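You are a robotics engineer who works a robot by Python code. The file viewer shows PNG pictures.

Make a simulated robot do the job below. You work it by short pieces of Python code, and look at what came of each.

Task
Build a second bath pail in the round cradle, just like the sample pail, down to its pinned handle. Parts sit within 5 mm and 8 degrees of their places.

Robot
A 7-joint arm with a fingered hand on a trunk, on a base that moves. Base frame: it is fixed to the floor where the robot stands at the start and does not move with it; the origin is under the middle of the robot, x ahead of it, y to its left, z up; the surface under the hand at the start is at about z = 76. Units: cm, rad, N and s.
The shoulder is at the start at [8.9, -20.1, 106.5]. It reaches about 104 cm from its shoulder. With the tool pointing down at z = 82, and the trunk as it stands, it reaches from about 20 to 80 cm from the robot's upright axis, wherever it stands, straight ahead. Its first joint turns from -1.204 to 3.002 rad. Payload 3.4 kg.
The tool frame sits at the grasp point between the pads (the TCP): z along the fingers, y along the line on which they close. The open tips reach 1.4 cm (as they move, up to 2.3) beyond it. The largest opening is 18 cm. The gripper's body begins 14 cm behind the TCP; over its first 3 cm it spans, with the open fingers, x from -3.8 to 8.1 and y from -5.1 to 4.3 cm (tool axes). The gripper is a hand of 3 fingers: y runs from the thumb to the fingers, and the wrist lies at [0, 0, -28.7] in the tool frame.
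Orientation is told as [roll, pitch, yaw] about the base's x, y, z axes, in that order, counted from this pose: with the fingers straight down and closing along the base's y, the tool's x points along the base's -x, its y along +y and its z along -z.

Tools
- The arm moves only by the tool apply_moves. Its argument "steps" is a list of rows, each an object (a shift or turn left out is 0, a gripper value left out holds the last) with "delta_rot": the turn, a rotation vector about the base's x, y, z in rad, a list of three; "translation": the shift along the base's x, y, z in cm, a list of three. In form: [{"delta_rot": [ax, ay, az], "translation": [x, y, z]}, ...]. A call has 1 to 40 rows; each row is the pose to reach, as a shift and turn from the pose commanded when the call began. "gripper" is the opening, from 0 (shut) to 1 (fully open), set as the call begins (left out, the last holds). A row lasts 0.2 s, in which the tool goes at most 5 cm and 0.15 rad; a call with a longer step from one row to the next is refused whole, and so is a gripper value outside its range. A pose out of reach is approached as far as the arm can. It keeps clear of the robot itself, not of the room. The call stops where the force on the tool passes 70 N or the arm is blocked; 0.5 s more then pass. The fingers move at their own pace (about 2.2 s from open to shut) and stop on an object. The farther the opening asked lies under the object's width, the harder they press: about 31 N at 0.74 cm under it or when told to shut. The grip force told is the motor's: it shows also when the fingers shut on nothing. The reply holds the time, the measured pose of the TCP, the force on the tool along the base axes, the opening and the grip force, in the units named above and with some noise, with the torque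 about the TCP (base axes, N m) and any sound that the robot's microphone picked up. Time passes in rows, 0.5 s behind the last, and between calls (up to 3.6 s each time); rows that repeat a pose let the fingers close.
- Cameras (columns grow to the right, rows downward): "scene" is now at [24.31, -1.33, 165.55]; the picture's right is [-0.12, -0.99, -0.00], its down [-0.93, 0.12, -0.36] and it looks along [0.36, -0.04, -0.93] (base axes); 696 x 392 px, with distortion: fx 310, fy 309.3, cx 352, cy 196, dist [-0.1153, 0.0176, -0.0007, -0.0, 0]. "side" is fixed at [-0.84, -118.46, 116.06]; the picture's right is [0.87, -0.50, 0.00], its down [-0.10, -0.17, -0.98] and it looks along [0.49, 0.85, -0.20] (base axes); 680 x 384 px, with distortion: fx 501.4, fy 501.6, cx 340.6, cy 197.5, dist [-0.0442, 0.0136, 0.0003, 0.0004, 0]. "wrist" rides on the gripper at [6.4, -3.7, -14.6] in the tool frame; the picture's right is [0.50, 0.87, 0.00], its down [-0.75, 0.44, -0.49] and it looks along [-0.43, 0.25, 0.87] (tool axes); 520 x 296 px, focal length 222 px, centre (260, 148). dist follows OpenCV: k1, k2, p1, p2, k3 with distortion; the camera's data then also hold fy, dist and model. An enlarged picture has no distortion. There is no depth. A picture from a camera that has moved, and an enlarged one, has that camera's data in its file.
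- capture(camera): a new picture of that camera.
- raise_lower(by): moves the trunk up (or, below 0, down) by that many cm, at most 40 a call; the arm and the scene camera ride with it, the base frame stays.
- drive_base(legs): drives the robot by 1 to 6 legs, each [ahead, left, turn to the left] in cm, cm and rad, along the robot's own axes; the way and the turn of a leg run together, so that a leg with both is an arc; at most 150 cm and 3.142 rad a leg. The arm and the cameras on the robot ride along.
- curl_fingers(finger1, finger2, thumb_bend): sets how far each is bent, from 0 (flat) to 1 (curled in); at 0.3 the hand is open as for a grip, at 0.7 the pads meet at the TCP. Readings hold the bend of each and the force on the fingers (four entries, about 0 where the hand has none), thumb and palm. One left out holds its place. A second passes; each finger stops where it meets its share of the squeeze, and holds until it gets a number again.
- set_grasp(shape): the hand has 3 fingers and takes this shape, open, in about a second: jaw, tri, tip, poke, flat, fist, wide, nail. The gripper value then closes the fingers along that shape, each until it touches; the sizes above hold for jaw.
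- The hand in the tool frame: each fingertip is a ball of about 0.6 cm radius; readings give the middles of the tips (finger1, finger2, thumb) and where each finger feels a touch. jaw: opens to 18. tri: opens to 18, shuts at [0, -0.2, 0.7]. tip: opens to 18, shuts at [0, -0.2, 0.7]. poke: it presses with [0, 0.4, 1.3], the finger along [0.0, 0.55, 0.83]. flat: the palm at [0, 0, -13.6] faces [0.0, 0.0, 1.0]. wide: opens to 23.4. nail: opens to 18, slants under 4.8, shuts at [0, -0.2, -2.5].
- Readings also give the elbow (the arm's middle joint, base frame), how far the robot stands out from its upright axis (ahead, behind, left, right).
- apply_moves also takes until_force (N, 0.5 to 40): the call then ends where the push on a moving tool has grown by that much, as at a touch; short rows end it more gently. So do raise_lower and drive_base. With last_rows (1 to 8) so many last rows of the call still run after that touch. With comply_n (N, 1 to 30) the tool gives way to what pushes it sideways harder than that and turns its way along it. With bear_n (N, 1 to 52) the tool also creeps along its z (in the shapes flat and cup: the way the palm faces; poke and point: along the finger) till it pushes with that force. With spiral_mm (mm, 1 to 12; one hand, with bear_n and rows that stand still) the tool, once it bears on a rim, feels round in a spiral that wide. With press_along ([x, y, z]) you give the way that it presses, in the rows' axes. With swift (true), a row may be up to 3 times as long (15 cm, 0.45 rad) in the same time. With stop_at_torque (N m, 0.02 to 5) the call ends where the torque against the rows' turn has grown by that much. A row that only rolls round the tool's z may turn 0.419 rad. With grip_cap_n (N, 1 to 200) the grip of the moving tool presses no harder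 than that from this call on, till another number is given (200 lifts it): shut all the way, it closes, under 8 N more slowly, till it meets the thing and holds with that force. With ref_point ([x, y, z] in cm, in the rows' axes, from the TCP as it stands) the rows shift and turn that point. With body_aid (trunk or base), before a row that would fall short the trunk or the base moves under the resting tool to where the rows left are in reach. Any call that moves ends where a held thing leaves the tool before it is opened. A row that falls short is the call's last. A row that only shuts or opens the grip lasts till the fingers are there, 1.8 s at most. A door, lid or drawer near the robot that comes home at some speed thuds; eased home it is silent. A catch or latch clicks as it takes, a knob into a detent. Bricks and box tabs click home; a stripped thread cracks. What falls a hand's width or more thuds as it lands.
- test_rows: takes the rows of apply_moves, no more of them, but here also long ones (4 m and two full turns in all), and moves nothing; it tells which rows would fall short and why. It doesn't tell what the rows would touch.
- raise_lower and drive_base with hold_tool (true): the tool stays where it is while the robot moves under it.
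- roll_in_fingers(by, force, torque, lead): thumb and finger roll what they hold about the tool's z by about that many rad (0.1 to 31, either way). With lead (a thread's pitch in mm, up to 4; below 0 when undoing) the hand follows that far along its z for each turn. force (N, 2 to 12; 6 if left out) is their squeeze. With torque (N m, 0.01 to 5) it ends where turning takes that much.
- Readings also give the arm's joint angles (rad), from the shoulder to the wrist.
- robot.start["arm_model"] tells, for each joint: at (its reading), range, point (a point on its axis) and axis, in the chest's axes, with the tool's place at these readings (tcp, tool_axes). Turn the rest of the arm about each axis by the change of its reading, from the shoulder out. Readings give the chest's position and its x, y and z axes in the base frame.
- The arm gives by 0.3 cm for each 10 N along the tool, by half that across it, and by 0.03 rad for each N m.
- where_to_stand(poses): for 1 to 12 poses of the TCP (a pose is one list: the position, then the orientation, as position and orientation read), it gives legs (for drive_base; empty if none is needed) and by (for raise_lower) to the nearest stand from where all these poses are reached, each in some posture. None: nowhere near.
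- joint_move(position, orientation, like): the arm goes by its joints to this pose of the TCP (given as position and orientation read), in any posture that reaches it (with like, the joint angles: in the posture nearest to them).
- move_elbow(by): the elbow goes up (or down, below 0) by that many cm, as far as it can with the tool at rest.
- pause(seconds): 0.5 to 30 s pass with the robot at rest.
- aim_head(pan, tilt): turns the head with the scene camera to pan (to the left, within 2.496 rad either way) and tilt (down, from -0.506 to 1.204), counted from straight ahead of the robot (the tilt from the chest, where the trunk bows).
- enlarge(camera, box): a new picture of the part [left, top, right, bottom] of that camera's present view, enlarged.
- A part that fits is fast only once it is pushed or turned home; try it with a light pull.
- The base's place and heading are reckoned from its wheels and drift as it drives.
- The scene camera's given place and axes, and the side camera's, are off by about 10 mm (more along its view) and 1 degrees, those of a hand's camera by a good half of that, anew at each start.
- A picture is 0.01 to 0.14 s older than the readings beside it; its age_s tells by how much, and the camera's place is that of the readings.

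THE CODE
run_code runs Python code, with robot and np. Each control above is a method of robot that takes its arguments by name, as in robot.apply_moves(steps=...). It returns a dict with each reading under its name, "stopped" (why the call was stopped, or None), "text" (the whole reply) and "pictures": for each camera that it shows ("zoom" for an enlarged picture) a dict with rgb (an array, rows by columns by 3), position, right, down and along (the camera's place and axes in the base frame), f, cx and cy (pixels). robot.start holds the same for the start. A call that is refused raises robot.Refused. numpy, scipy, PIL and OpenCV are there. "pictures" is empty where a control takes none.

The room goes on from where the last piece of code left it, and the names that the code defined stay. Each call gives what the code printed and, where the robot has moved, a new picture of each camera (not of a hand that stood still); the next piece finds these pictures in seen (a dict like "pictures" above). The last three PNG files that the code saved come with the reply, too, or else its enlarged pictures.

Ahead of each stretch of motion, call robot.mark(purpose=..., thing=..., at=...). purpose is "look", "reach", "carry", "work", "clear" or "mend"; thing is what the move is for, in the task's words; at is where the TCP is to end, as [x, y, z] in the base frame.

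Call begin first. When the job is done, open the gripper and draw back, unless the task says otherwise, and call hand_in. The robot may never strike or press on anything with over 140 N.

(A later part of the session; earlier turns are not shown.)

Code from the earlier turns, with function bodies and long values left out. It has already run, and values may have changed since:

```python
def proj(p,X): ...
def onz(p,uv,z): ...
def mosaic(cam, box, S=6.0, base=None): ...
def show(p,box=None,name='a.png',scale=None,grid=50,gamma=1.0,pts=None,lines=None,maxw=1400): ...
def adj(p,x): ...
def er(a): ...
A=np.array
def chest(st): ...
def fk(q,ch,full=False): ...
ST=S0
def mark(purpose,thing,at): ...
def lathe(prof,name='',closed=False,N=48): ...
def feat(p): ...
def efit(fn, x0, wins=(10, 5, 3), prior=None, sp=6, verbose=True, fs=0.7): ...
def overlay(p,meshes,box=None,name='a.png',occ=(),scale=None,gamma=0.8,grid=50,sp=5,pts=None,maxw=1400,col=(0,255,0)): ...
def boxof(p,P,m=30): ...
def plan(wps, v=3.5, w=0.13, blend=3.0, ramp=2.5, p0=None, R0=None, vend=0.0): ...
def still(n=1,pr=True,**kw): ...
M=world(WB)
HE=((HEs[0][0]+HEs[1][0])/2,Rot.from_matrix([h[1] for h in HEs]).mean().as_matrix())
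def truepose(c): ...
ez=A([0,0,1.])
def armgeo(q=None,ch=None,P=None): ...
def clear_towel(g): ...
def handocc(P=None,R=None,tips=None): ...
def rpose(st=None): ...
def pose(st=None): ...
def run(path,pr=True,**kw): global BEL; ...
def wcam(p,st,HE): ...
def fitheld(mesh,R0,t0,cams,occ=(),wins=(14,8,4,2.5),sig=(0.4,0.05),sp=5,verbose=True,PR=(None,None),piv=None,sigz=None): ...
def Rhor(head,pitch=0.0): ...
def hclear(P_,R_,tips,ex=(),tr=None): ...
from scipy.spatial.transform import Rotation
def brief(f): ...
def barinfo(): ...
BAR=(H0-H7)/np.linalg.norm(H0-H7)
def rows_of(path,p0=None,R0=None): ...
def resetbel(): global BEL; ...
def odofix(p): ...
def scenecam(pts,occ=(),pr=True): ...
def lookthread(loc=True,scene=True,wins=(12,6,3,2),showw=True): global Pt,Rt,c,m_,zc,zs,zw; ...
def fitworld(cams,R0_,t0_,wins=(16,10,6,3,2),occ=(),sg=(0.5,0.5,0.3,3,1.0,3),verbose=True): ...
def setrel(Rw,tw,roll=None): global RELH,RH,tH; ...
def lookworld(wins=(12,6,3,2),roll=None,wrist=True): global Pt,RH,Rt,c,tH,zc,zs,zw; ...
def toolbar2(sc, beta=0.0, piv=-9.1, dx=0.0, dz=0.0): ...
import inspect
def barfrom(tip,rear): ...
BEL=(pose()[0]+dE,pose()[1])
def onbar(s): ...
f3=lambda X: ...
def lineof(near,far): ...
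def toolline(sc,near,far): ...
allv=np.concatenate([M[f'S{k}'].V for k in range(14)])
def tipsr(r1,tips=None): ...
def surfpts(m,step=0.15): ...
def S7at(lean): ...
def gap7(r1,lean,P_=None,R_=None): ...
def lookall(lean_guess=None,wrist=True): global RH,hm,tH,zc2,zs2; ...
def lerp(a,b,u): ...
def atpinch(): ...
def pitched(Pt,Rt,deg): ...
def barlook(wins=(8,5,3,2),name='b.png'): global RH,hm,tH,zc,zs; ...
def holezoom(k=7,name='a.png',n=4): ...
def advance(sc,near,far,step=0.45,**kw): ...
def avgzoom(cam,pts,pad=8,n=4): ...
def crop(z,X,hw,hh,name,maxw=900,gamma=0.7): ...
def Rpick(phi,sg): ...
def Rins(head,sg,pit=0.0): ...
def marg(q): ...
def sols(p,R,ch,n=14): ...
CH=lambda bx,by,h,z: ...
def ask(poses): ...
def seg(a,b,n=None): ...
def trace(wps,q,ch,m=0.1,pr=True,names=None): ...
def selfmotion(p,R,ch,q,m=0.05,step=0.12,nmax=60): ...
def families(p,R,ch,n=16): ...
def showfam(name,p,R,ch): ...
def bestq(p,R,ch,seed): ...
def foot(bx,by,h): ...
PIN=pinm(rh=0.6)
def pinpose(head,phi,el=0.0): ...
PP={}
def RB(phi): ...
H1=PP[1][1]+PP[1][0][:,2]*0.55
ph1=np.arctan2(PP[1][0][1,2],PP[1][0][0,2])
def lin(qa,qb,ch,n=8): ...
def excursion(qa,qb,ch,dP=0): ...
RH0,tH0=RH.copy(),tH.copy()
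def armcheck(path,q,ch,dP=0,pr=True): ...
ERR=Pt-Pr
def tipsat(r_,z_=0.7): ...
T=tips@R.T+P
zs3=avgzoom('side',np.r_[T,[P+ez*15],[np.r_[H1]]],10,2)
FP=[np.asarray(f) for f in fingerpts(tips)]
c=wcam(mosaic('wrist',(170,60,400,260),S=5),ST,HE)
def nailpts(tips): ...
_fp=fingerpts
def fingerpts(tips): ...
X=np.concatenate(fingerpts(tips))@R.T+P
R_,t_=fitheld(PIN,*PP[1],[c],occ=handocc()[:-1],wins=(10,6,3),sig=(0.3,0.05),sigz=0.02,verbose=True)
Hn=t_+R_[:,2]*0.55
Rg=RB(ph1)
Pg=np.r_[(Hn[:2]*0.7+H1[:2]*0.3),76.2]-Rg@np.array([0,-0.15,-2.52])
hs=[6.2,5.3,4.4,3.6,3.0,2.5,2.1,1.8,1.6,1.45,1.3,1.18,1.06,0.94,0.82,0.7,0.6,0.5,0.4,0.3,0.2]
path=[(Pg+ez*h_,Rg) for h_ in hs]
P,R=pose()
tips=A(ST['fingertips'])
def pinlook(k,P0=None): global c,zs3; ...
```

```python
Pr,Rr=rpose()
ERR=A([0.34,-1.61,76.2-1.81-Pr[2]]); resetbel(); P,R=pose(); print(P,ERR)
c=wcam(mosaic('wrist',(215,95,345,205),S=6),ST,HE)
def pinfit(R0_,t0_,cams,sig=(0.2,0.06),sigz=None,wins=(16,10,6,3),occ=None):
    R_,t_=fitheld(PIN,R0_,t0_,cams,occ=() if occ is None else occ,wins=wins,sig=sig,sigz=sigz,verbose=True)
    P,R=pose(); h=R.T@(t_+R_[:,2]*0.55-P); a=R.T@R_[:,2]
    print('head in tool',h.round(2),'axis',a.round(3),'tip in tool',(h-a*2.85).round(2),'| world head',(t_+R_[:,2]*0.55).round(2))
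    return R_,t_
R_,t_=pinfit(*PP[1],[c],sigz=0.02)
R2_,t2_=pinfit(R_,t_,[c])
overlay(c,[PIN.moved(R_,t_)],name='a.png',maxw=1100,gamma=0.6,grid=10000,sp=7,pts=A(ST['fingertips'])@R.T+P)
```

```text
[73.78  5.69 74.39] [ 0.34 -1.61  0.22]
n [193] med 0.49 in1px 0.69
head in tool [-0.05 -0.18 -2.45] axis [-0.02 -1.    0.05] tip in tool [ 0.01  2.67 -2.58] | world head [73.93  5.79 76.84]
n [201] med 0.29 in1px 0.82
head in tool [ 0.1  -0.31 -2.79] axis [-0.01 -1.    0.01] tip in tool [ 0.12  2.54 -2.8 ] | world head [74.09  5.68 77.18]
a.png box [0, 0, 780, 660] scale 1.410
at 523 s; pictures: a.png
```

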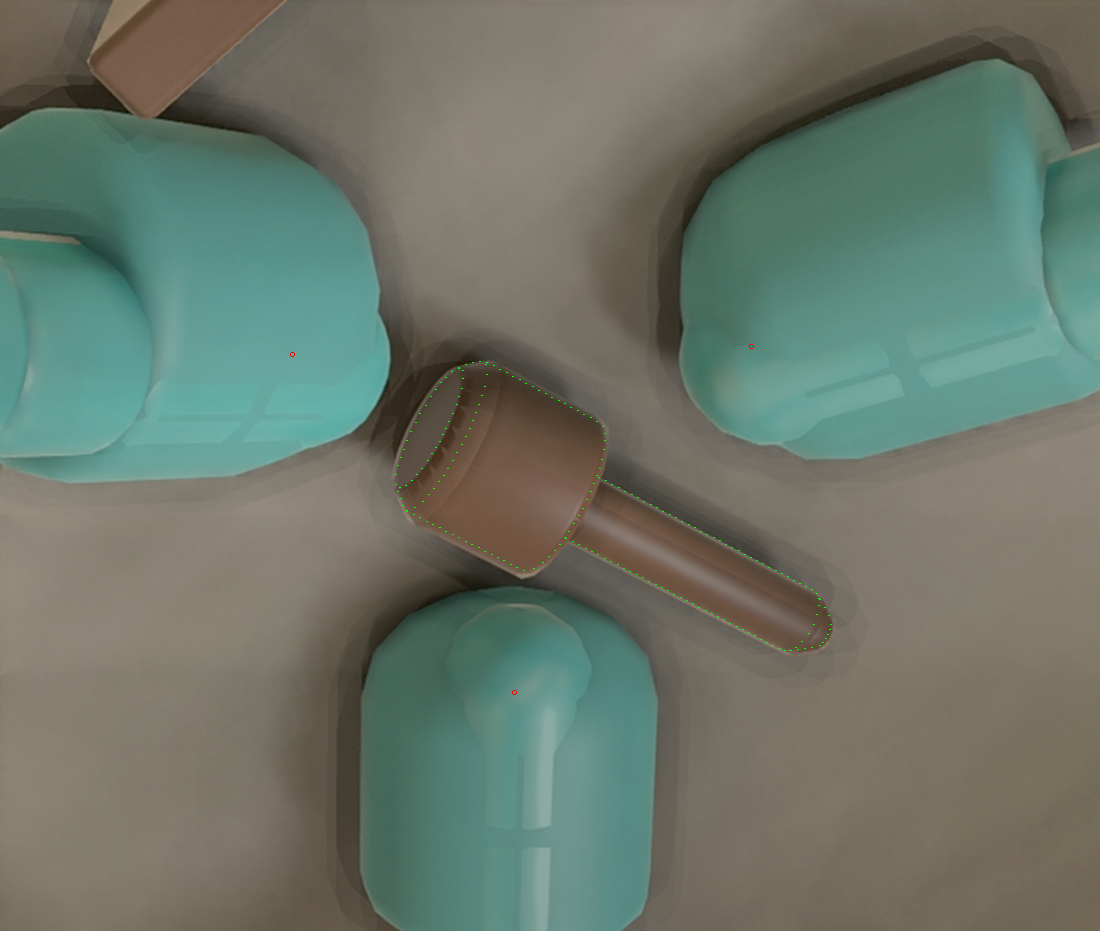

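```python
cPin=c; PinOnTable=(R_,t_); PP[1]=(R_,t_)
mark('reach','pin',P)
r=still(1,gripper=0.0,grip_cap_n=4)
print(ST['text'])
P,R=pose()
pinlook(1)
```

```text
t 524.4 stop None 
 pos [73.43, 7.19, 74.04] ori [0.001, 0.001, 1.861] F [0.9, 0.2, -0.5] M [0.03, -0.01, 0.0] w 1.29 gf 4.2 
 tips [[1.01, 0.57, -2.51], [-0.97, 0.55, -2.44], [-0.01, -1.19, -2.54]] ff [2.8, 3.0, 0.1, 0.0, 2.9, 0.1] 
 q [1.662, 0.356, -2.058, 0.963, -1.283, 1.176, 0.26] elbow [46.6, -12.85, 115.92]
 extra {'mean force': [-0.02, 0.01, 1.47], 'touch': [[0.62, 0.39, -2.48], [-0.68, 0.36, -2.61], [0.01, -0.61, -2.54]], "joints allow a turn about the tool's z of": [2.793, -3.142]}
clock: 524.4
position: [73.43, 7.19, 74.04]
orientation: [0.001, 0.001, 1.861]
wrist_force: [0.9, 0.2, -0.5]
mean force: [-0.02, 0.01, 1.47]
moment: [0.03, -0.01, 0.0]
grip_width: 1.29
finger_force: 4.2
shape: nail
bend: [0.73, 0.73, 0.48]
finger forces: [2.8, 3.0, 0.1, 0.0, 2.9, 0.1]
fingertips: [[1.01, 0.57, -2.51], [-0.97, 0.55, -2.44], [-0.01, -1.19, -2.54]]
touch: [[0.62, 0.39, -2.48], [-0.68, 0.36, -2.61], [0.01, -0.61, -2.54]]
joint angles: [1.662, 0.356, -2.058, 0.963, -1.283, 1.176, 0.26]
elbow: [46.6, -12.85, 115.92]
joints allow a turn about the tool's z of: [2.793, -3.142]
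trunk travel left (down, up): [-28.2, 26.0]
robot x, y, heading: [4.91, 18.18, 0.001]
stands out: [77.6, 26.7, 26.5, 39.7]
chest position: [7.95, 17.66, 117.55]
chest axes: [[0.9957, 0.0007, -0.0928], [-0.0004, 1.0, 0.0032], [0.0928, -0.0032, 0.9957]]
head pan, tilt: [-0.122, 1.196]
b.png box [223, 122, 463, 252] scale 4.583
a.png box [0, 0, 780, 660] scale 1.410
at 524 s; pictures: scene, wrist, side, b.png, a.png
```

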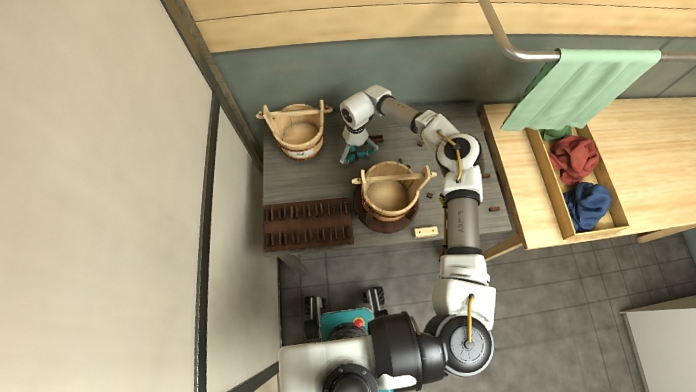

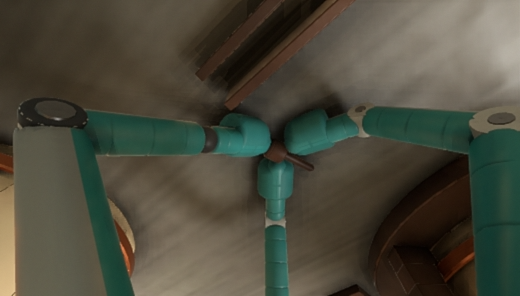

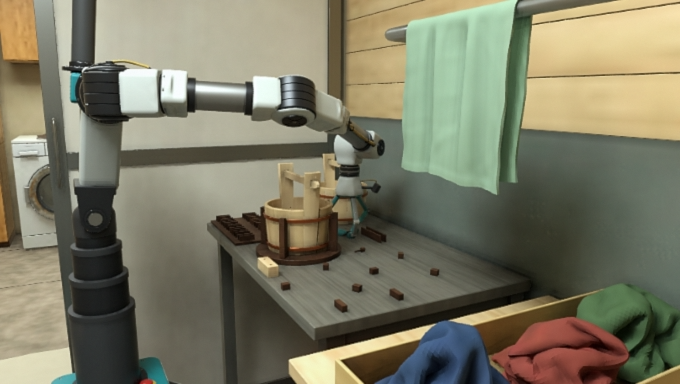

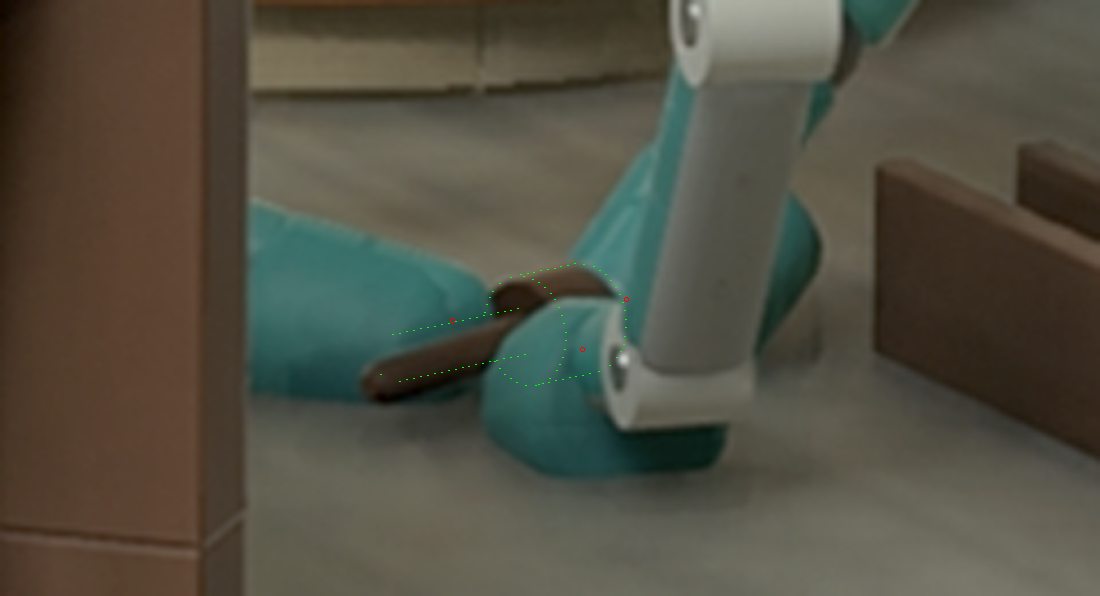

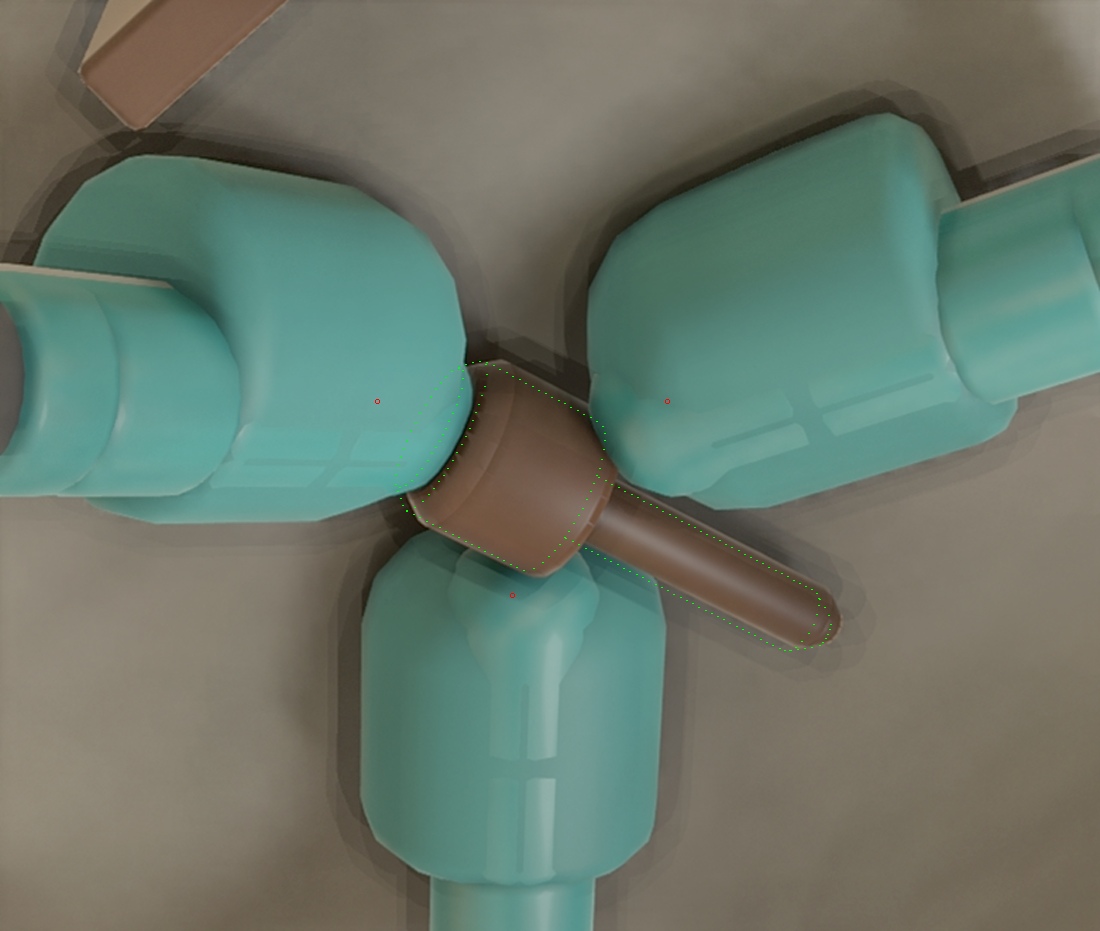

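```python
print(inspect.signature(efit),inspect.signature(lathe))
def pinm2(rh,lh,rs,ls):
    return lathe([(rs*0.45,-ls),(rs*0.85,-ls+0.1),(rs,-ls+0.25),(rs,0),(rh,0.001),(rh,lh-0.14),(rh-0.13,lh)],'pin',N=24)
feat(cPin)
def fnp(x):
    rh=0.62+x[3]; R_,t_=pinpose([73.93+x[0],5.79+x[1],76.2+rh],ph1+x[2]*0.3)
    return [(cPin,[pinm2(rh,1.12+x[4],0.255+x[5],2.35+x[6]).moved(R_,t_)],None)]
try:
    x=efit(fnp,np.zeros(7),(10,6,3,2),prior=lambda x:x/A([.3,.3,.3,.1,.1,.1,.2]),sp=3,verbose=True)
    print(x.round(3)); PIN2=pinm2(0.62+x[3],1.12+x[4],0.255+x[5],2.35+x[6]); print(0.62+x[3],1.12+x[4],0.255+x[5],2.35+x[6])
    overlay(cPin,fnp(x)[0][1],name='c.png',maxw=900,gamma=0.6,grid=10000,sp=7)
except Exception as e:
    import traceback; traceback.print_exc()
```

```text
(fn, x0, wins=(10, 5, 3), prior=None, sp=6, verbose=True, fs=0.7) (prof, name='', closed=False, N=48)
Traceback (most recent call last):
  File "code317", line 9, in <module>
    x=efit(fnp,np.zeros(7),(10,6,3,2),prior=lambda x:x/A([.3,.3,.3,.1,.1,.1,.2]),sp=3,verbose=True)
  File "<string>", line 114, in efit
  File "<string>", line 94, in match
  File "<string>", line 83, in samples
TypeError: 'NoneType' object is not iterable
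at 524 s; pictures: none, as the robot has not moved
```

```python
def fnp(x):
    rh=0.62+x[3]; R_,t_=pinpose([73.93+x[0],5.79+x[1],76.2+rh],ph1+x[2]*0.3)
    return [(cPin,[pinm2(rh,1.12+x[4],0.255+x[5],2.35+x[6]).moved(R_,t_)],())]
x=efit(fnp,np.zeros(7),(10,6,3,2),prior=lambda x:x/A([.3,.3,.3,.1,.1,.1,.2]),sp=3,verbose=True)
print(x.round(3)); PD=(0.62+x[3],1.12+x[4],0.255+x[5],2.35+x[6]); print(PD)
overlay(cPin,fnp(x)[0][1],name='c.png',maxw=1000,gamma=0.6,grid=10000,sp=7)
```

```text
n [330] med 0.21 in1px 0.90
[-0.02  0.01  0.01  0.    0.01 -0.    0.04]
(np.float64(0.6221319659116417), np.float64(1.1331288099762251), np.float64(0.25360889301777795), np.float64(2.3848694774852905))
c.png box [0, 0, 780, 660] scale 1.282
at 524 s; pictures: c.png
```

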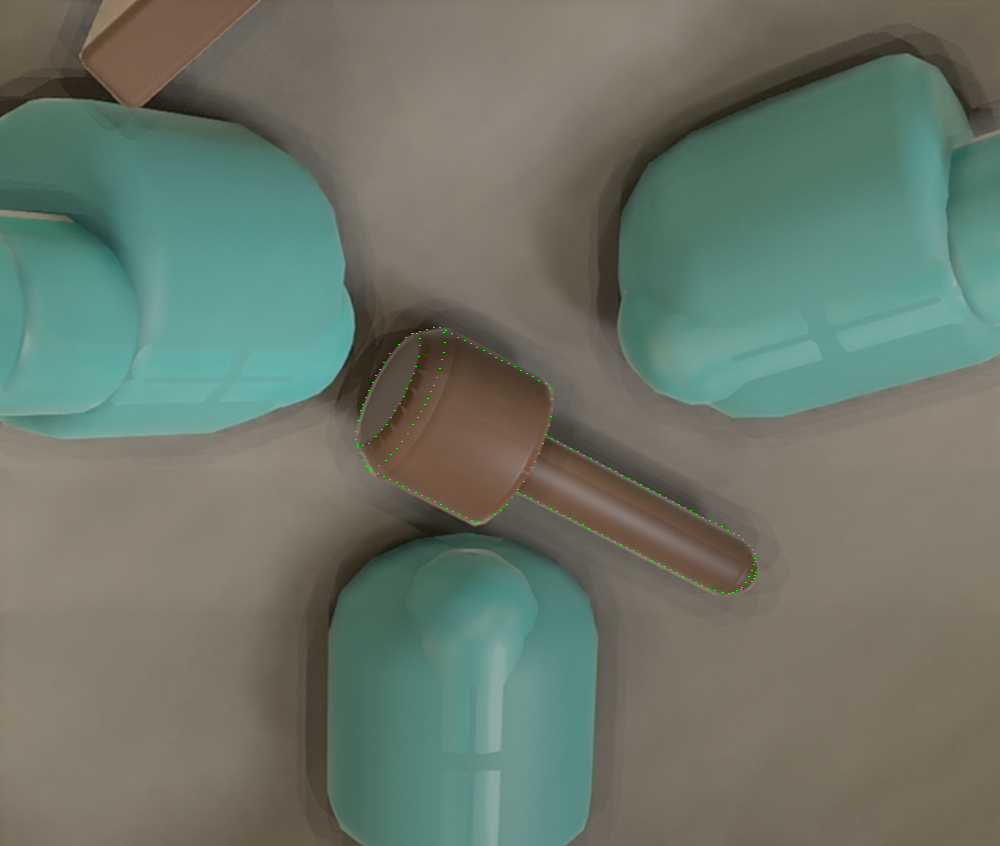

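```python
PIN=pinm2(*PD); LS=PD[3]
c0=c
def toolcam(box=(215,95,345,205),S=6):
    # wrist picture with the camera placed by the believed hand pose
    return wcam(mosaic('wrist',box,S=S),ST,HE)
RELP=[A([[1,0,0],[0,0,-1],[0,1,0]],float), A([0,0.48,-2.45])]   # pin z = -tool y ; origin under the head
def inhand(cams,wins=(10,6,3,2),sg=(0.06,0.08,0.06,0.08,0.08),name=None):
    global RELP
    P,R=pose(); R0_,t0_=RELP
    def rel(x):
        Q=Rotation.from_rotvec([x[3],0,x[4]]).as_matrix(); return Q@R0_,t0_+x[:3]
    T=A(ST['fingertips'])@R.T+P
    def fn(x):
        Rr,tr=rel(x); m=PIN.moved(R@Rr,P+R@tr); return [(cc,[m],()) for cc in cams]
    for cc in cams: feat(cc)
    x=efit(fn,np.zeros(5),wins,prior=lambda x:x/A(sg),sp=3,verbose=True)
    RELP=list(rel(x)); a=RELP[0][:,2]
    print('pin origin',RELP[1].round(2),'axis',a.round(3),'tip',(RELP[1]-a*LS).round(2))
    if name: overlay(cams[0],fn(x)[0][1],name=name,maxw=1000,gamma=0.6,grid=10000,sp=7)
inhand([c0])
P,R=pose()
mark('carry','pin',P+ez*4)
r=run([(P+ez*h_,R) for h_ in (0.5,1.3,2.1,2.9,3.6,4.0)])
c=toolcam(); inhand([c],name='a.png')
```

```text
n [224] med 0.61 in1px 0.86
pin origin [ 0.05  0.45 -2.55] axis [ 0.03 -1.   -0.08] tip [-0.01  2.82 -2.36]
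t 526.0 stop None 
 pos [73.56, 7.32, 78.04] ori [-0.001, 0.001, 1.861] F [0.8, -0.2, -0.2] M [0.01, 0.01, 0.02] w 1.29 gf 3.9 
 tips [[1.01, 0.57, -2.51], [-0.99, 0.6, -2.59], [-0.01, -1.19, -2.54]] ff [2.9, 2.9, 0.1, 0.1, 3.0, 0.1] 
 q [1.721, 0.375, -2.042, 1.005, -1.276, 1.227, 0.276] elbow [46.33, -13.55, 118.49]
 extra {'touch': [[0.54, 0.42, -2.52], [-0.63, 0.41, -2.66], [-0.02, -0.67, -2.48]], "joints allow a turn about the tool's z of": [2.793, -3.142]}
n [215] med 0.40 in1px 0.90
pin origin [ 0.06  0.44 -2.58] axis [ 0.03 -1.   -0.07] tip [-0.01  2.81 -2.4 ]
a.png box [0, 0, 780, 660] scale 1.282
at 526 s; pictures: scene, wrist, side, a.png
```

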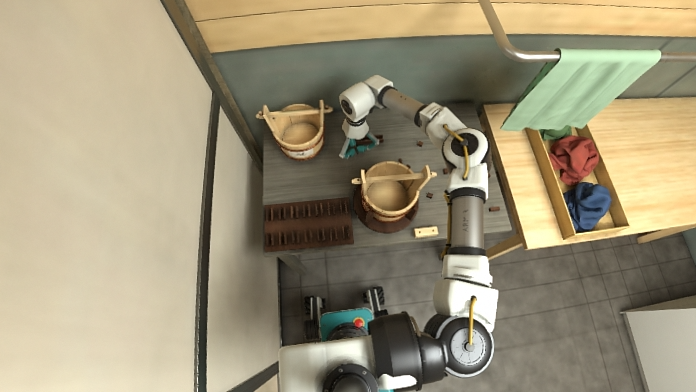

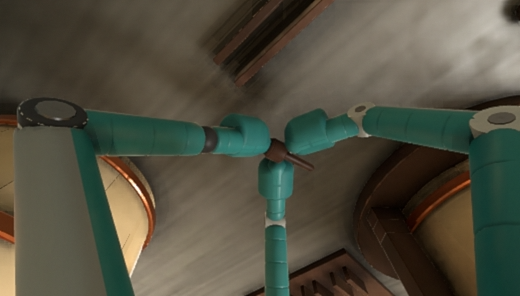

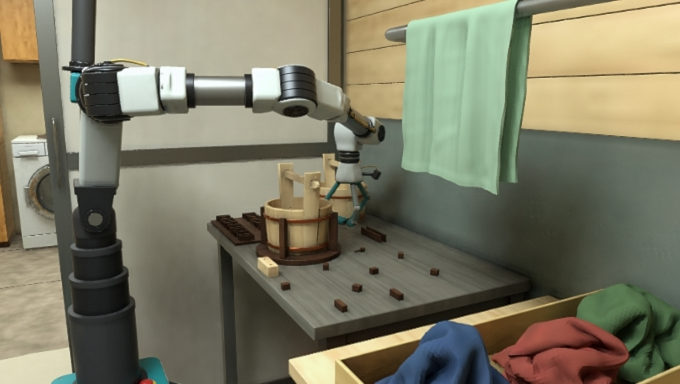

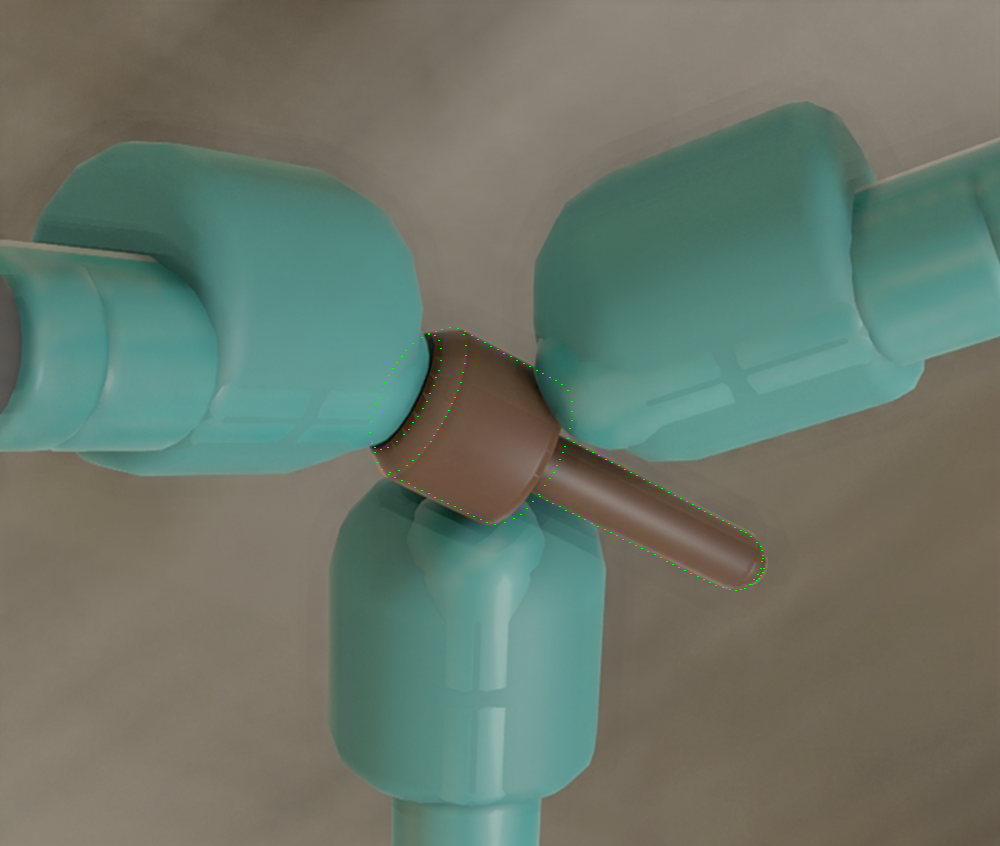

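```python
def holetop(sgn): return tH0+RH0[:,2]*10.6*sgn+ez*0.83
HoN,HoF=holetop(-1),holetop(1); print(HoN,HoF,f3(HoN),f3(HoF))
RELP=[A([[1,0,0],[0,0,-1],[0,1,0]],float), A([0.02,0.46,-2.5])]
def toolpin(tip,Rt):
    return tip-Rt@(RELP[1]-RELP[0][:,2]*LS),Rt
P,R=pose(); tips=A(ST['fingertips'])
RN=Rhor(np.radians(85),0.0)
Wp=toolpin(HoN+ez*1.6-BAR*0.7,RN); print(Wp[0],hclear(*Wp,tips))
sl=lambda u: lerp((P,R),(P,RN),u)[1]
wps=[(A([71.5,2.5,90.0]),sl(0.05)),(A([63,-8,102.0]),sl(0.45)),(A([54.5,-14.5,104.0]),sl(0.9)),Wp]
path=plan(wps,v=3.2,w=0.11,blend=5,ramp=4)
print(len(path),[float(hclear(p_,R_,tips)[0]) for p_,R_ in path])
dP=P-fk(A(ST['joint angles']),chest(ST))[0]
Q_=armcheck(path,A(ST['joint angles']),chest(ST),dP)
print(robot.test_rows(steps=rows_of(path))['text'])
```

```text
[ 52.82 -13.11  96.94] [53.96  8.05 96.85] [-10.78  -0.15   0.69] [10.41  0.18  0.6 ]
[ 52.99 -11.32 101.38] (np.float64(1.88), 'S7', np.float64(20.42))
24 [3.42, 4.54, 5.35, 5.34, 6.57, 7.4, 6.5, 6.9, 7.37, 7.2, 7.22, 6.26, 5.5, 4.76, 4.4, 4.31, 4.38, 4.73, 5.31, 5.65, 4.67, 3.23, 2.26, 1.88]
towel/rail min [2.3 5.1] at [12 10] end q [ 1.46  1.46 -1.94  1.62  0.09  1.35 -2.15] margin 0.53
every row is in reach
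fingertips at the last pose, as now bent (base frame): [[53.9, -12.8, 100.6], [51.9, -12.7, 100.6], [52.9, -12.8, 102.4]]
at 526 s; pictures: scene, wrist, side
```

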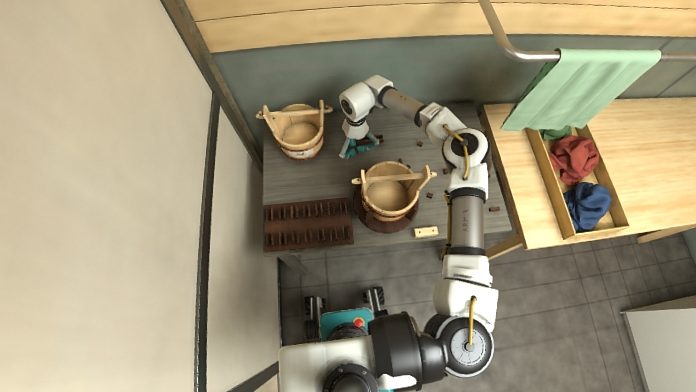

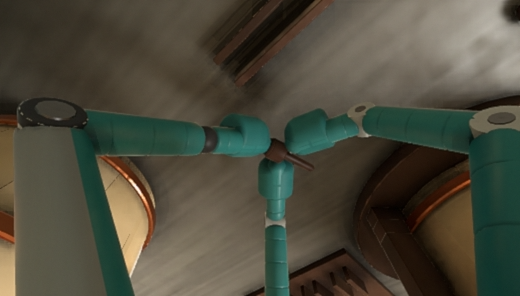

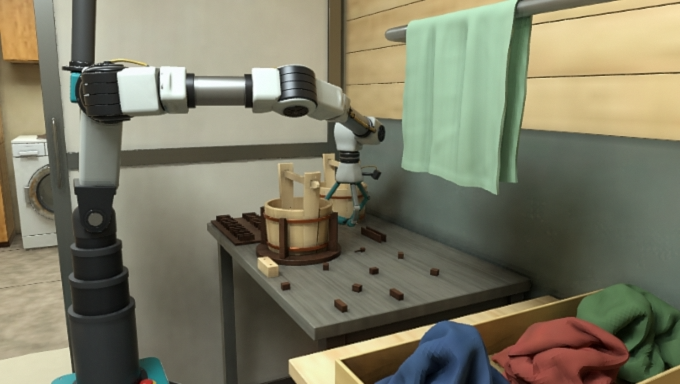

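```python
wps=[(A([71.0,3.0,91.0]),sl(0.05)),(A([61,-5,103.5]),sl(0.42)),(A([53.5,-13.5,104.5]),sl(0.88)),Wp]
path=plan(wps,v=3.2,w=0.11,blend=5,ramp=4)
cl=[float(hclear(p_,R_,tips)[0]) for p_,R_ in path]; print(len(path),cl)
Q_=armcheck(path,A(ST['joint angles']),chest(ST),dP)
tw=A([clear_towel(armgeo(qq,chest(ST),p_)) for qq,(p_,R_) in zip(Q_,path)]); print(tw[:,0].round(1))
t=robot.test_rows(steps=rows_of(path))['text']; assert 'every row is in reach' in t and min(cl)>1.5 and tw.min()>2.5, t
mark('carry','pin',Wp[0])
r=run(path)
P,R=pose(); print(P,rpose()[0]+ERR)
def holeview(Ho,box=(215,95,375,235)):
    global c,zs3,zc3
    P,R=pose(); m=PIN.moved(R@RELP[0],P+R@RELP[1])
    c=toolcam(box,6)
    overlay(c,[m,M['handle'],M['S7'],M['S0']],name='a.png',maxw=1100,gamma=0.8,grid=10000,sp=7,pts=Ho[None])
    zs3=avgzoom('side',[Ho,Ho+ez*4],10,3); h=proj(zs3,(Ho+ez*2)[None])[0]
    overlay(zs3,[m],box=(int(h[0]-110),int(h[1]-90),int(h[0]+110),int(h[1]+90)),name='b.png',maxw=1000,grid=10000,gamma=0.8,sp=4,pts=Ho[None])
    zc3=scenecam(np.r_[allv,M['handle'].V],occ=[m],pr=False); h=proj(zc3,(Ho+ez*2)[None])[0]
    overlay(zc3,[m],box=(max(0,int(h[0]-110)),max(0,int(h[1]-90)),int(h[0]+110),int(h[1]+90)),name='c.png',maxw=1000,grid=10000,gamma=0.8,sp=4,pts=Ho[None])
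holeview(HoN)
```

```text
25 [3.41, 4.5, 5.2, 4.93, 5.86, 7.77, 6.32, 5.92, 6.73, 7.14, 7.25, 7.59, 7.11, 6.51, 6.0, 5.63, 5.2, 4.99, 5.1, 5.53, 5.35, 4.12, 2.91, 2.17, 1.88]
towel/rail min [5.  4.5] at [13 10] end q [ 1.54  1.46 -2.02  1.62  0.1   1.35 -2.16] margin 0.53
[17.2 16.7 15.8 14.8 13.8 12.8 11.5 10.5  9.7  9.9  9.4  7.8  5.9  5.   5.3  6.4  7.8  8.   8.1  8.   7.5  6.6  5.9  5.4  5.2]
t 531.6 stop None 
 pos [53.16, -10.17, 101.14] ori [-1.572, 0.002, 3.071] F [0.1, 0.0, 0.6] M [-0.02, 0.0, 0.0] w 1.29 gf 4.2 
 tips [[1.01, 0.57, -2.51], [-0.99, 0.6, -2.59], [-0.01, -1.19, -2.54]] ff [2.8, 3.0, 0.1, 0.0, 2.8, 0.1] 
 q [1.491, 1.445, -1.96, 1.597, 0.084, 1.367, -2.145] elbow [17.11, -39.91, 114.88]
 extra {'touch': [[0.53, 0.35, -2.57], [-0.64, 0.39, -2.61], [-0.07, -0.71, -2.6]], "joints allow a turn about the tool's z of": [5.236, -0.873]}
[ 52.99 -11.32 101.38] [ 53.5  -11.78 101.36]
a.png box [0, 0, 960, 840] scale 1.146
b.png box [231, 102, 451, 282] scale 4.545
c.png box [445, 52, 665, 232] scale 4.545
at 532 s; pictures: scene, wrist, side, a.png, b.png, c.png
```

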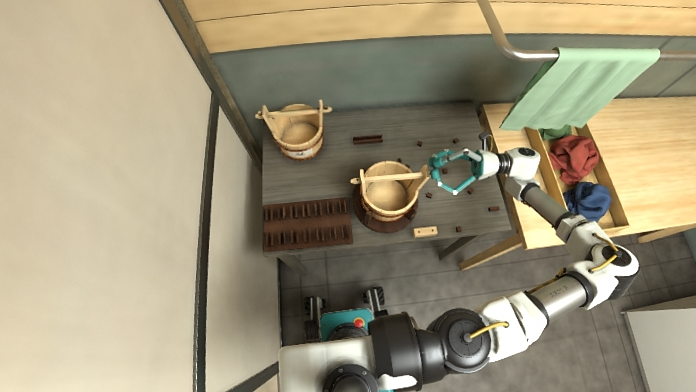

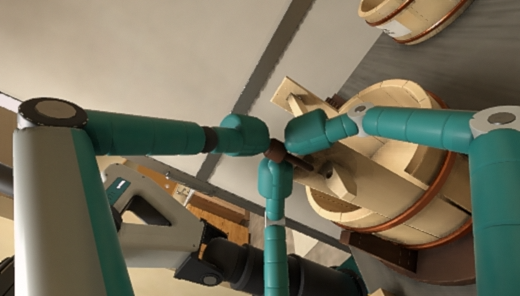

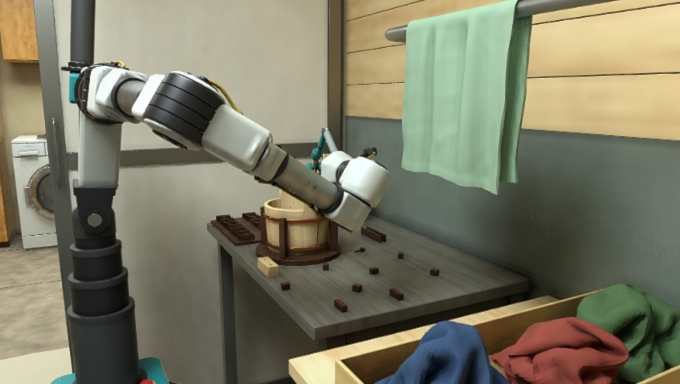

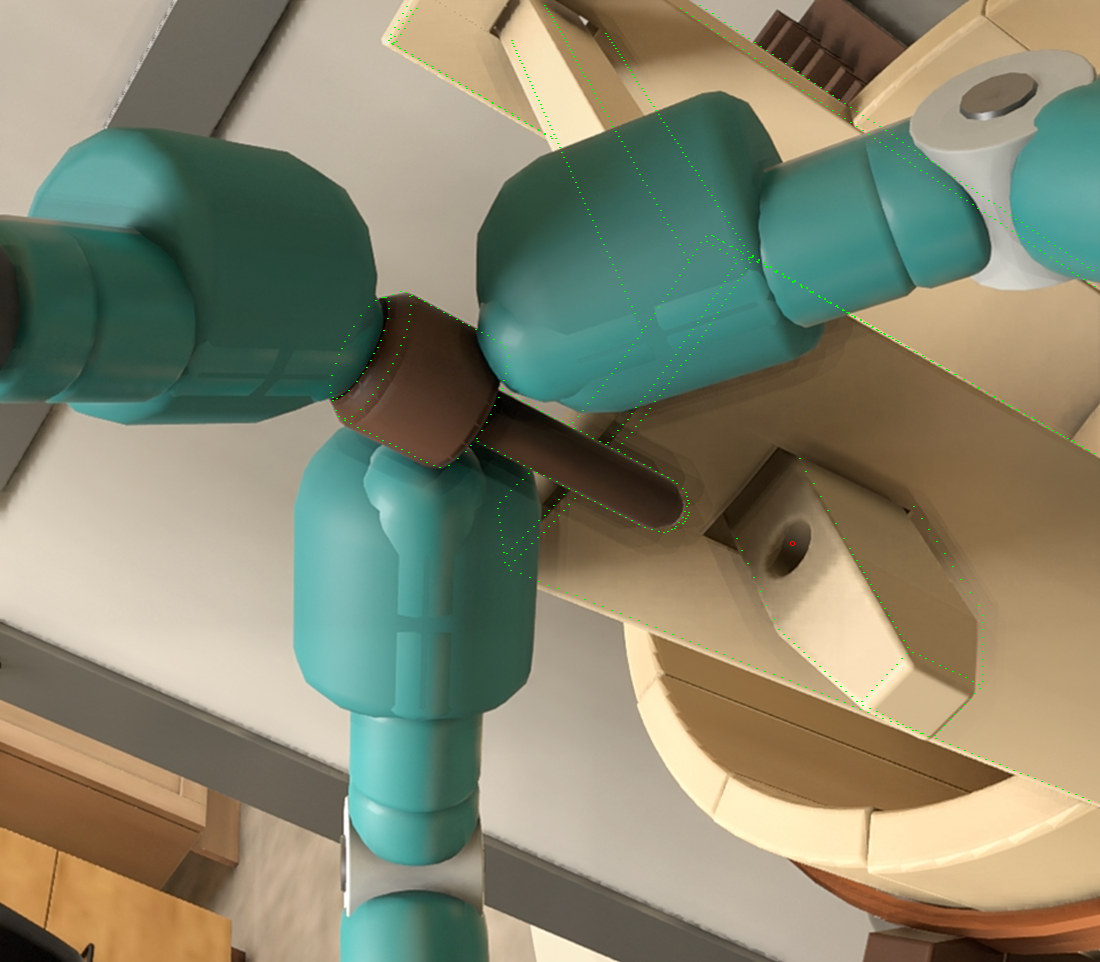

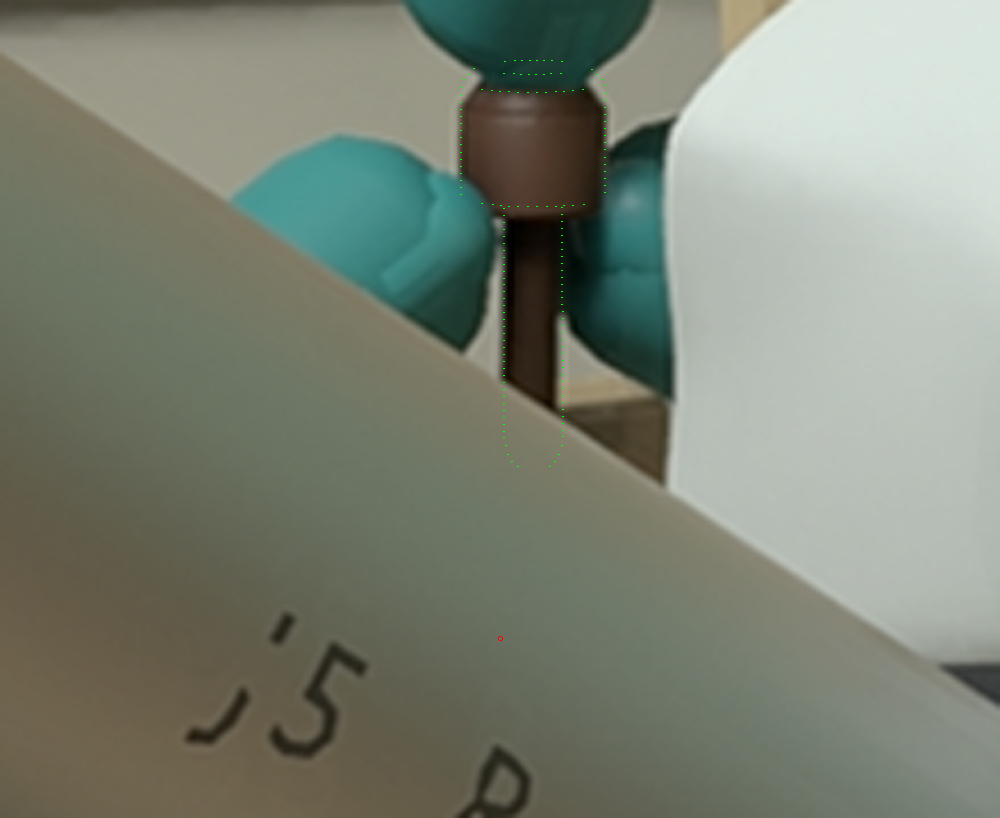

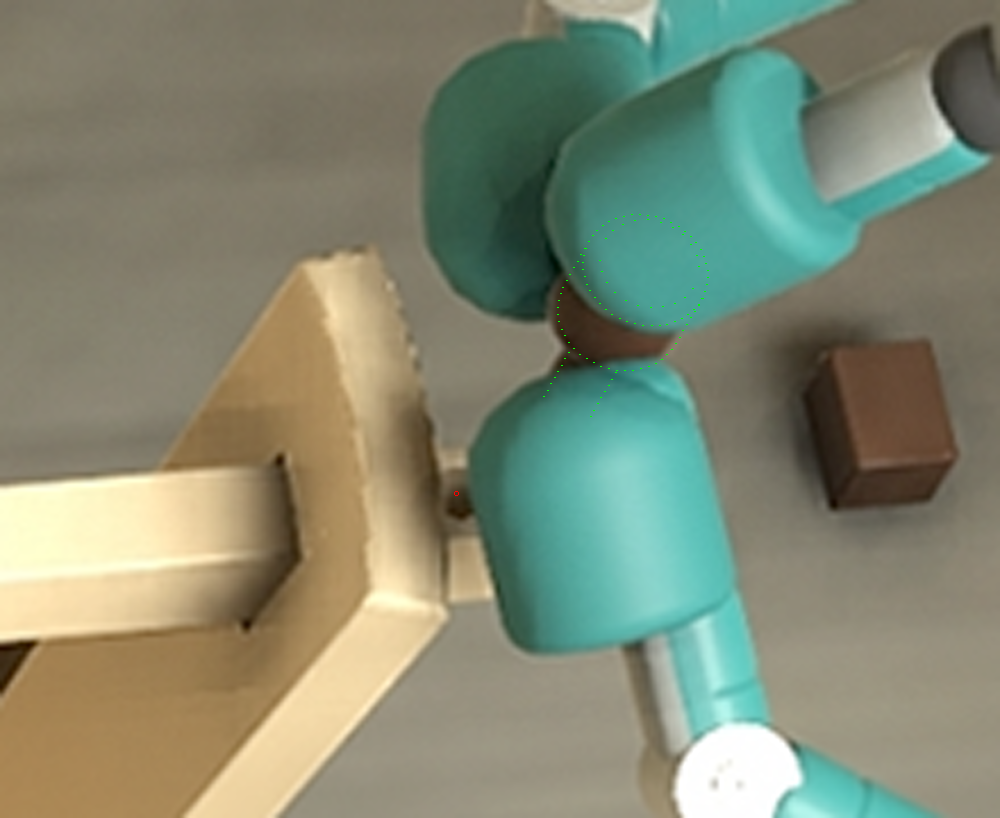

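```python
import cv2
from scipy.ndimage import map_coordinates
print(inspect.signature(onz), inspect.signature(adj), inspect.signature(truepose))
def relocate(cams_ms,box=(250,60,520,296),S=4,wins=(8,5,3,2),sig=(0.3,0.004)):
    global BEL
    cc=toolcam(box,S); feat(cc); P,R=pose()
    occ=handocc()[:-1]+[PIN.moved(R@RELP[0],P+R@RELP[1])]
    x=efit(lambda x:[(adj(cc,x),cams_ms,occ)],np.zeros(6),wins,prior=lambda x:np.r_[x[:3]/sig[0],x[3:]/sig[1]],sp=5,verbose=True)
    c2=adj(cc,x); Pt,Rt=truepose(c2)
    print('true-believed',(Pt-P).round(2),np.degrees(Rotation.from_matrix(Rt@R.T).as_rotvec()).round(2))
    return c2,Pt,Rt
c2,Pt,Rt=relocate([M[k] for k in ('S7','S0','handle','S6','S8','S9')])
overlay(c2,[M[k] for k in ('S7','S0','handle','S6','S8','S9')],name='b.png',maxw=1100,gamma=0.9,grid=10000,sp=8)
ch_=toolcam((305,155,355,200),6)
def ring(Ho,r_): return A([Ho+r_*er(a) for a in np.linspace(0,2*np.pi,40)])
show(ch_,name='a.png',maxw=1000,grid=20,gamma=0.8,pts=np.r_[ring(HoN,0.4)[::2]])
```

```text
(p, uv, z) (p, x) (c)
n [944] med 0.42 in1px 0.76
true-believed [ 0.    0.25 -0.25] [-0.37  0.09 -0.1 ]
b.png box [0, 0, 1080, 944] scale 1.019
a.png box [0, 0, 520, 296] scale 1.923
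at 532 s; pictures: b.png, a.png
```

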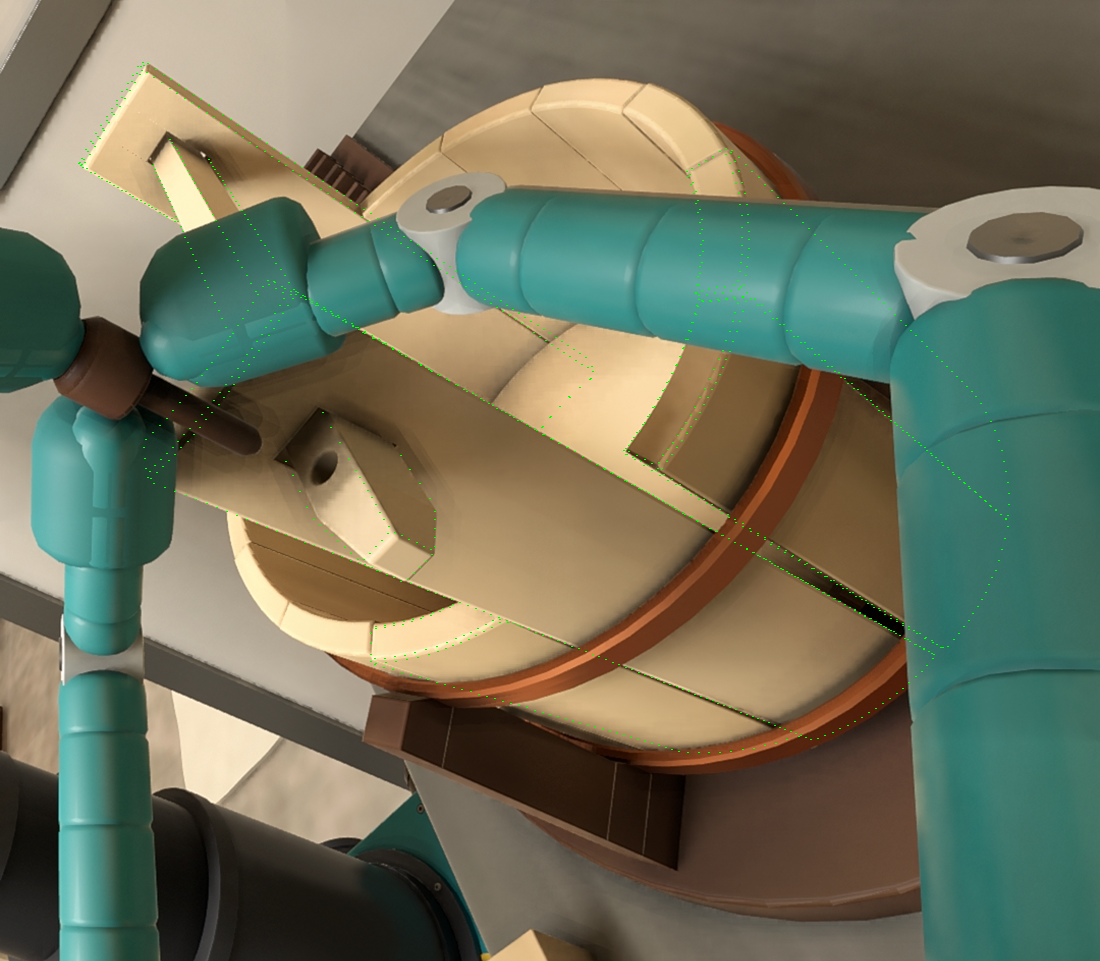

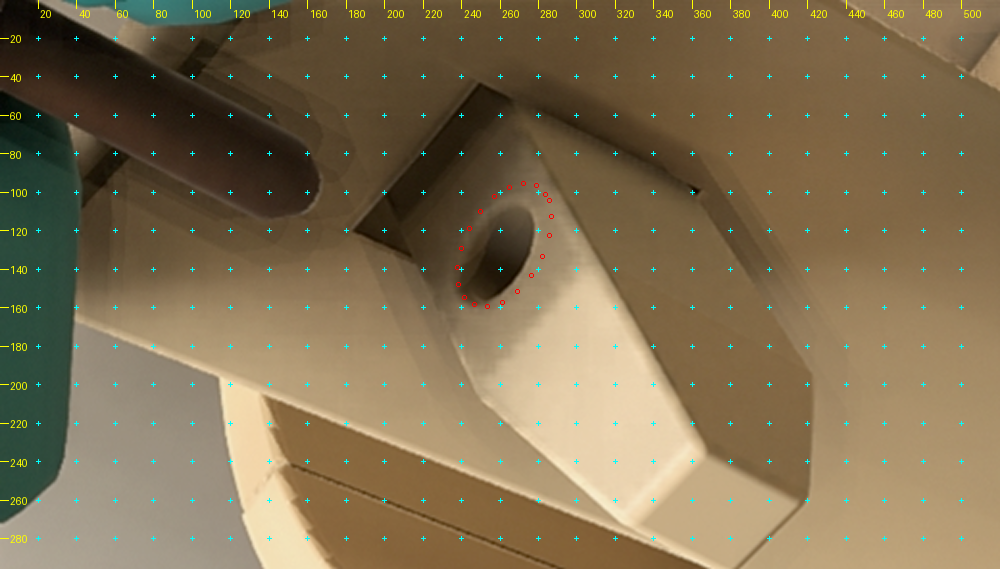

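```python
P,R=pose()
BEL=(P+A([0.04,0.085,-0.07]),R); P,R=pose()
ERR=P-rpose()[0]
c=toolcam(); inhand([c],sg=(0.05,0.08,0.04,0.03,0.05))
RN2=Rhor(np.radians(87.3),np.radians(-3.0))
ax=RN2@RELP[0][:,2]; print('pin axis world',ax.round(3))
def over(Ho,h_,Rt): return toolpin(Ho+(Rt@RELP[0][:,2])*h_,Rt)
w1=over(HoN,1.15,RN2); w2=over(HoN,0.4,RN2)
path=[lerp((P,R),w1,0.4),lerp((P,R),w1,0.8),lerp(w1,w2,0.1),lerp(w1,w2,0.55),lerp(w1,w2,0.85),w2]
print([hclear(p_,R_,tips)[0] for p_,R_ in path],[hclear(*over(HoN,h_,RN2),tips)[:2] for h_ in (0,-0.4,-0.8,-1.2,-1.6)])
```

```text
n [223] med 0.53 in1px 0.83
pin origin [ 0.02  0.46 -2.52] axis [ 0.03 -1.   -0.06] tip [-0.06  2.84 -2.39]
pin axis world [ 0.03 -0.11  0.99]
[np.float64(1.59), np.float64(1.4), np.float64(1.24), np.float64(0.99), np.float64(0.83), np.float64(0.75)] [(np.float64(0.5), 'S7'), (np.float64(0.35), 'S7'), (np.float64(0.34), 'S7'), (np.float64(0.35), 'S7'), (np.float64(0.19), 'handle')]
at 532 s; pictures: 2830_zoom.png, 2831_zoom.png, 2832_zoom.png
```

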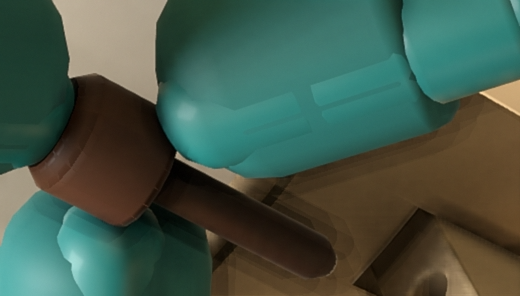

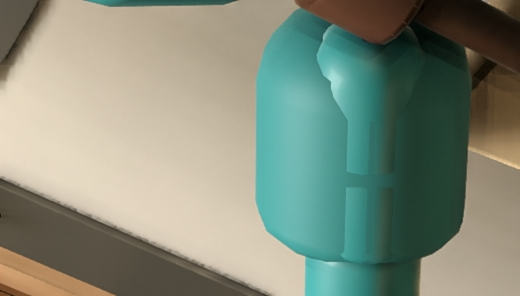

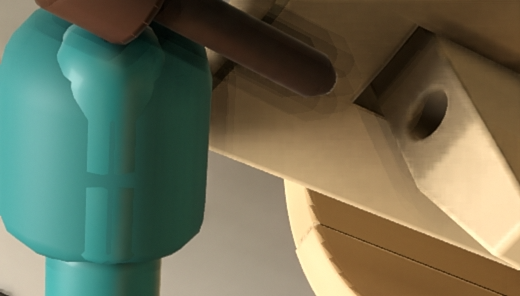

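```python
inhand([c,zs3],wins=(6,4,2),sg=(0.05,0.08,0.04,0.06,0.05))
P,R=pose(); m=PIN.moved(R@RELP[0],P+R@RELP[1])
# shank centre line in the side picture, row by row
g=zs3['rgb'].astype(float).sum(2)
o=P+R@RELP[1]; a=R@RELP[0][:,2]
for d in (-0.75,-0.55,0.9,1.05,1.2,1.35):
    u,v=proj(zs3,(o-a*d)[None])[0]; hw=22 if d<0 else 11
    xs=np.arange(-hw,hw+0.01,0.1); pr_=map_coordinates(g,[np.full_like(xs,v),u+xs],order=1)
    dg=np.gradient(pr_); l=xs[:len(xs)//2][dg[:len(xs)//2].argmin()]; r_=xs[len(xs)//2:][dg[len(xs)//2:].argmax()]
    print(d,round(l,1),round(r_,1),'mid',round((l+r_)/2/25.2,3))
h=proj(zs3,(HoN+ez*3.4)[None])[0]
overlay(zs3,[m],box=(int(h[0]-50),int(h[1]-50),int(h[0]+60),int(h[1]+50)),name='b.png',maxw=900,grid=10000,gamma=0.7,sp=3)
```

```text
n [226, 28] med 0.55 in1px 0.83
pin origin [ 0.03  0.45 -2.54] axis [ 0.03 -1.   -0.06] tip [-0.05  2.83 -2.4 ]
-0.75 -18.3 13.7 mid -0.091
-0.55 -18.3 14.3 mid -0.079
0.9 -7.3 6.0 mid -0.026
1.05 -7.3 6.0 mid -0.026
1.2 -6.8 6.2 mid -0.012
1.35 -6.8 6.2 mid -0.012
b.png box [291, 107, 401, 207] scale 8.182
at 532 s; pictures: b.png
```

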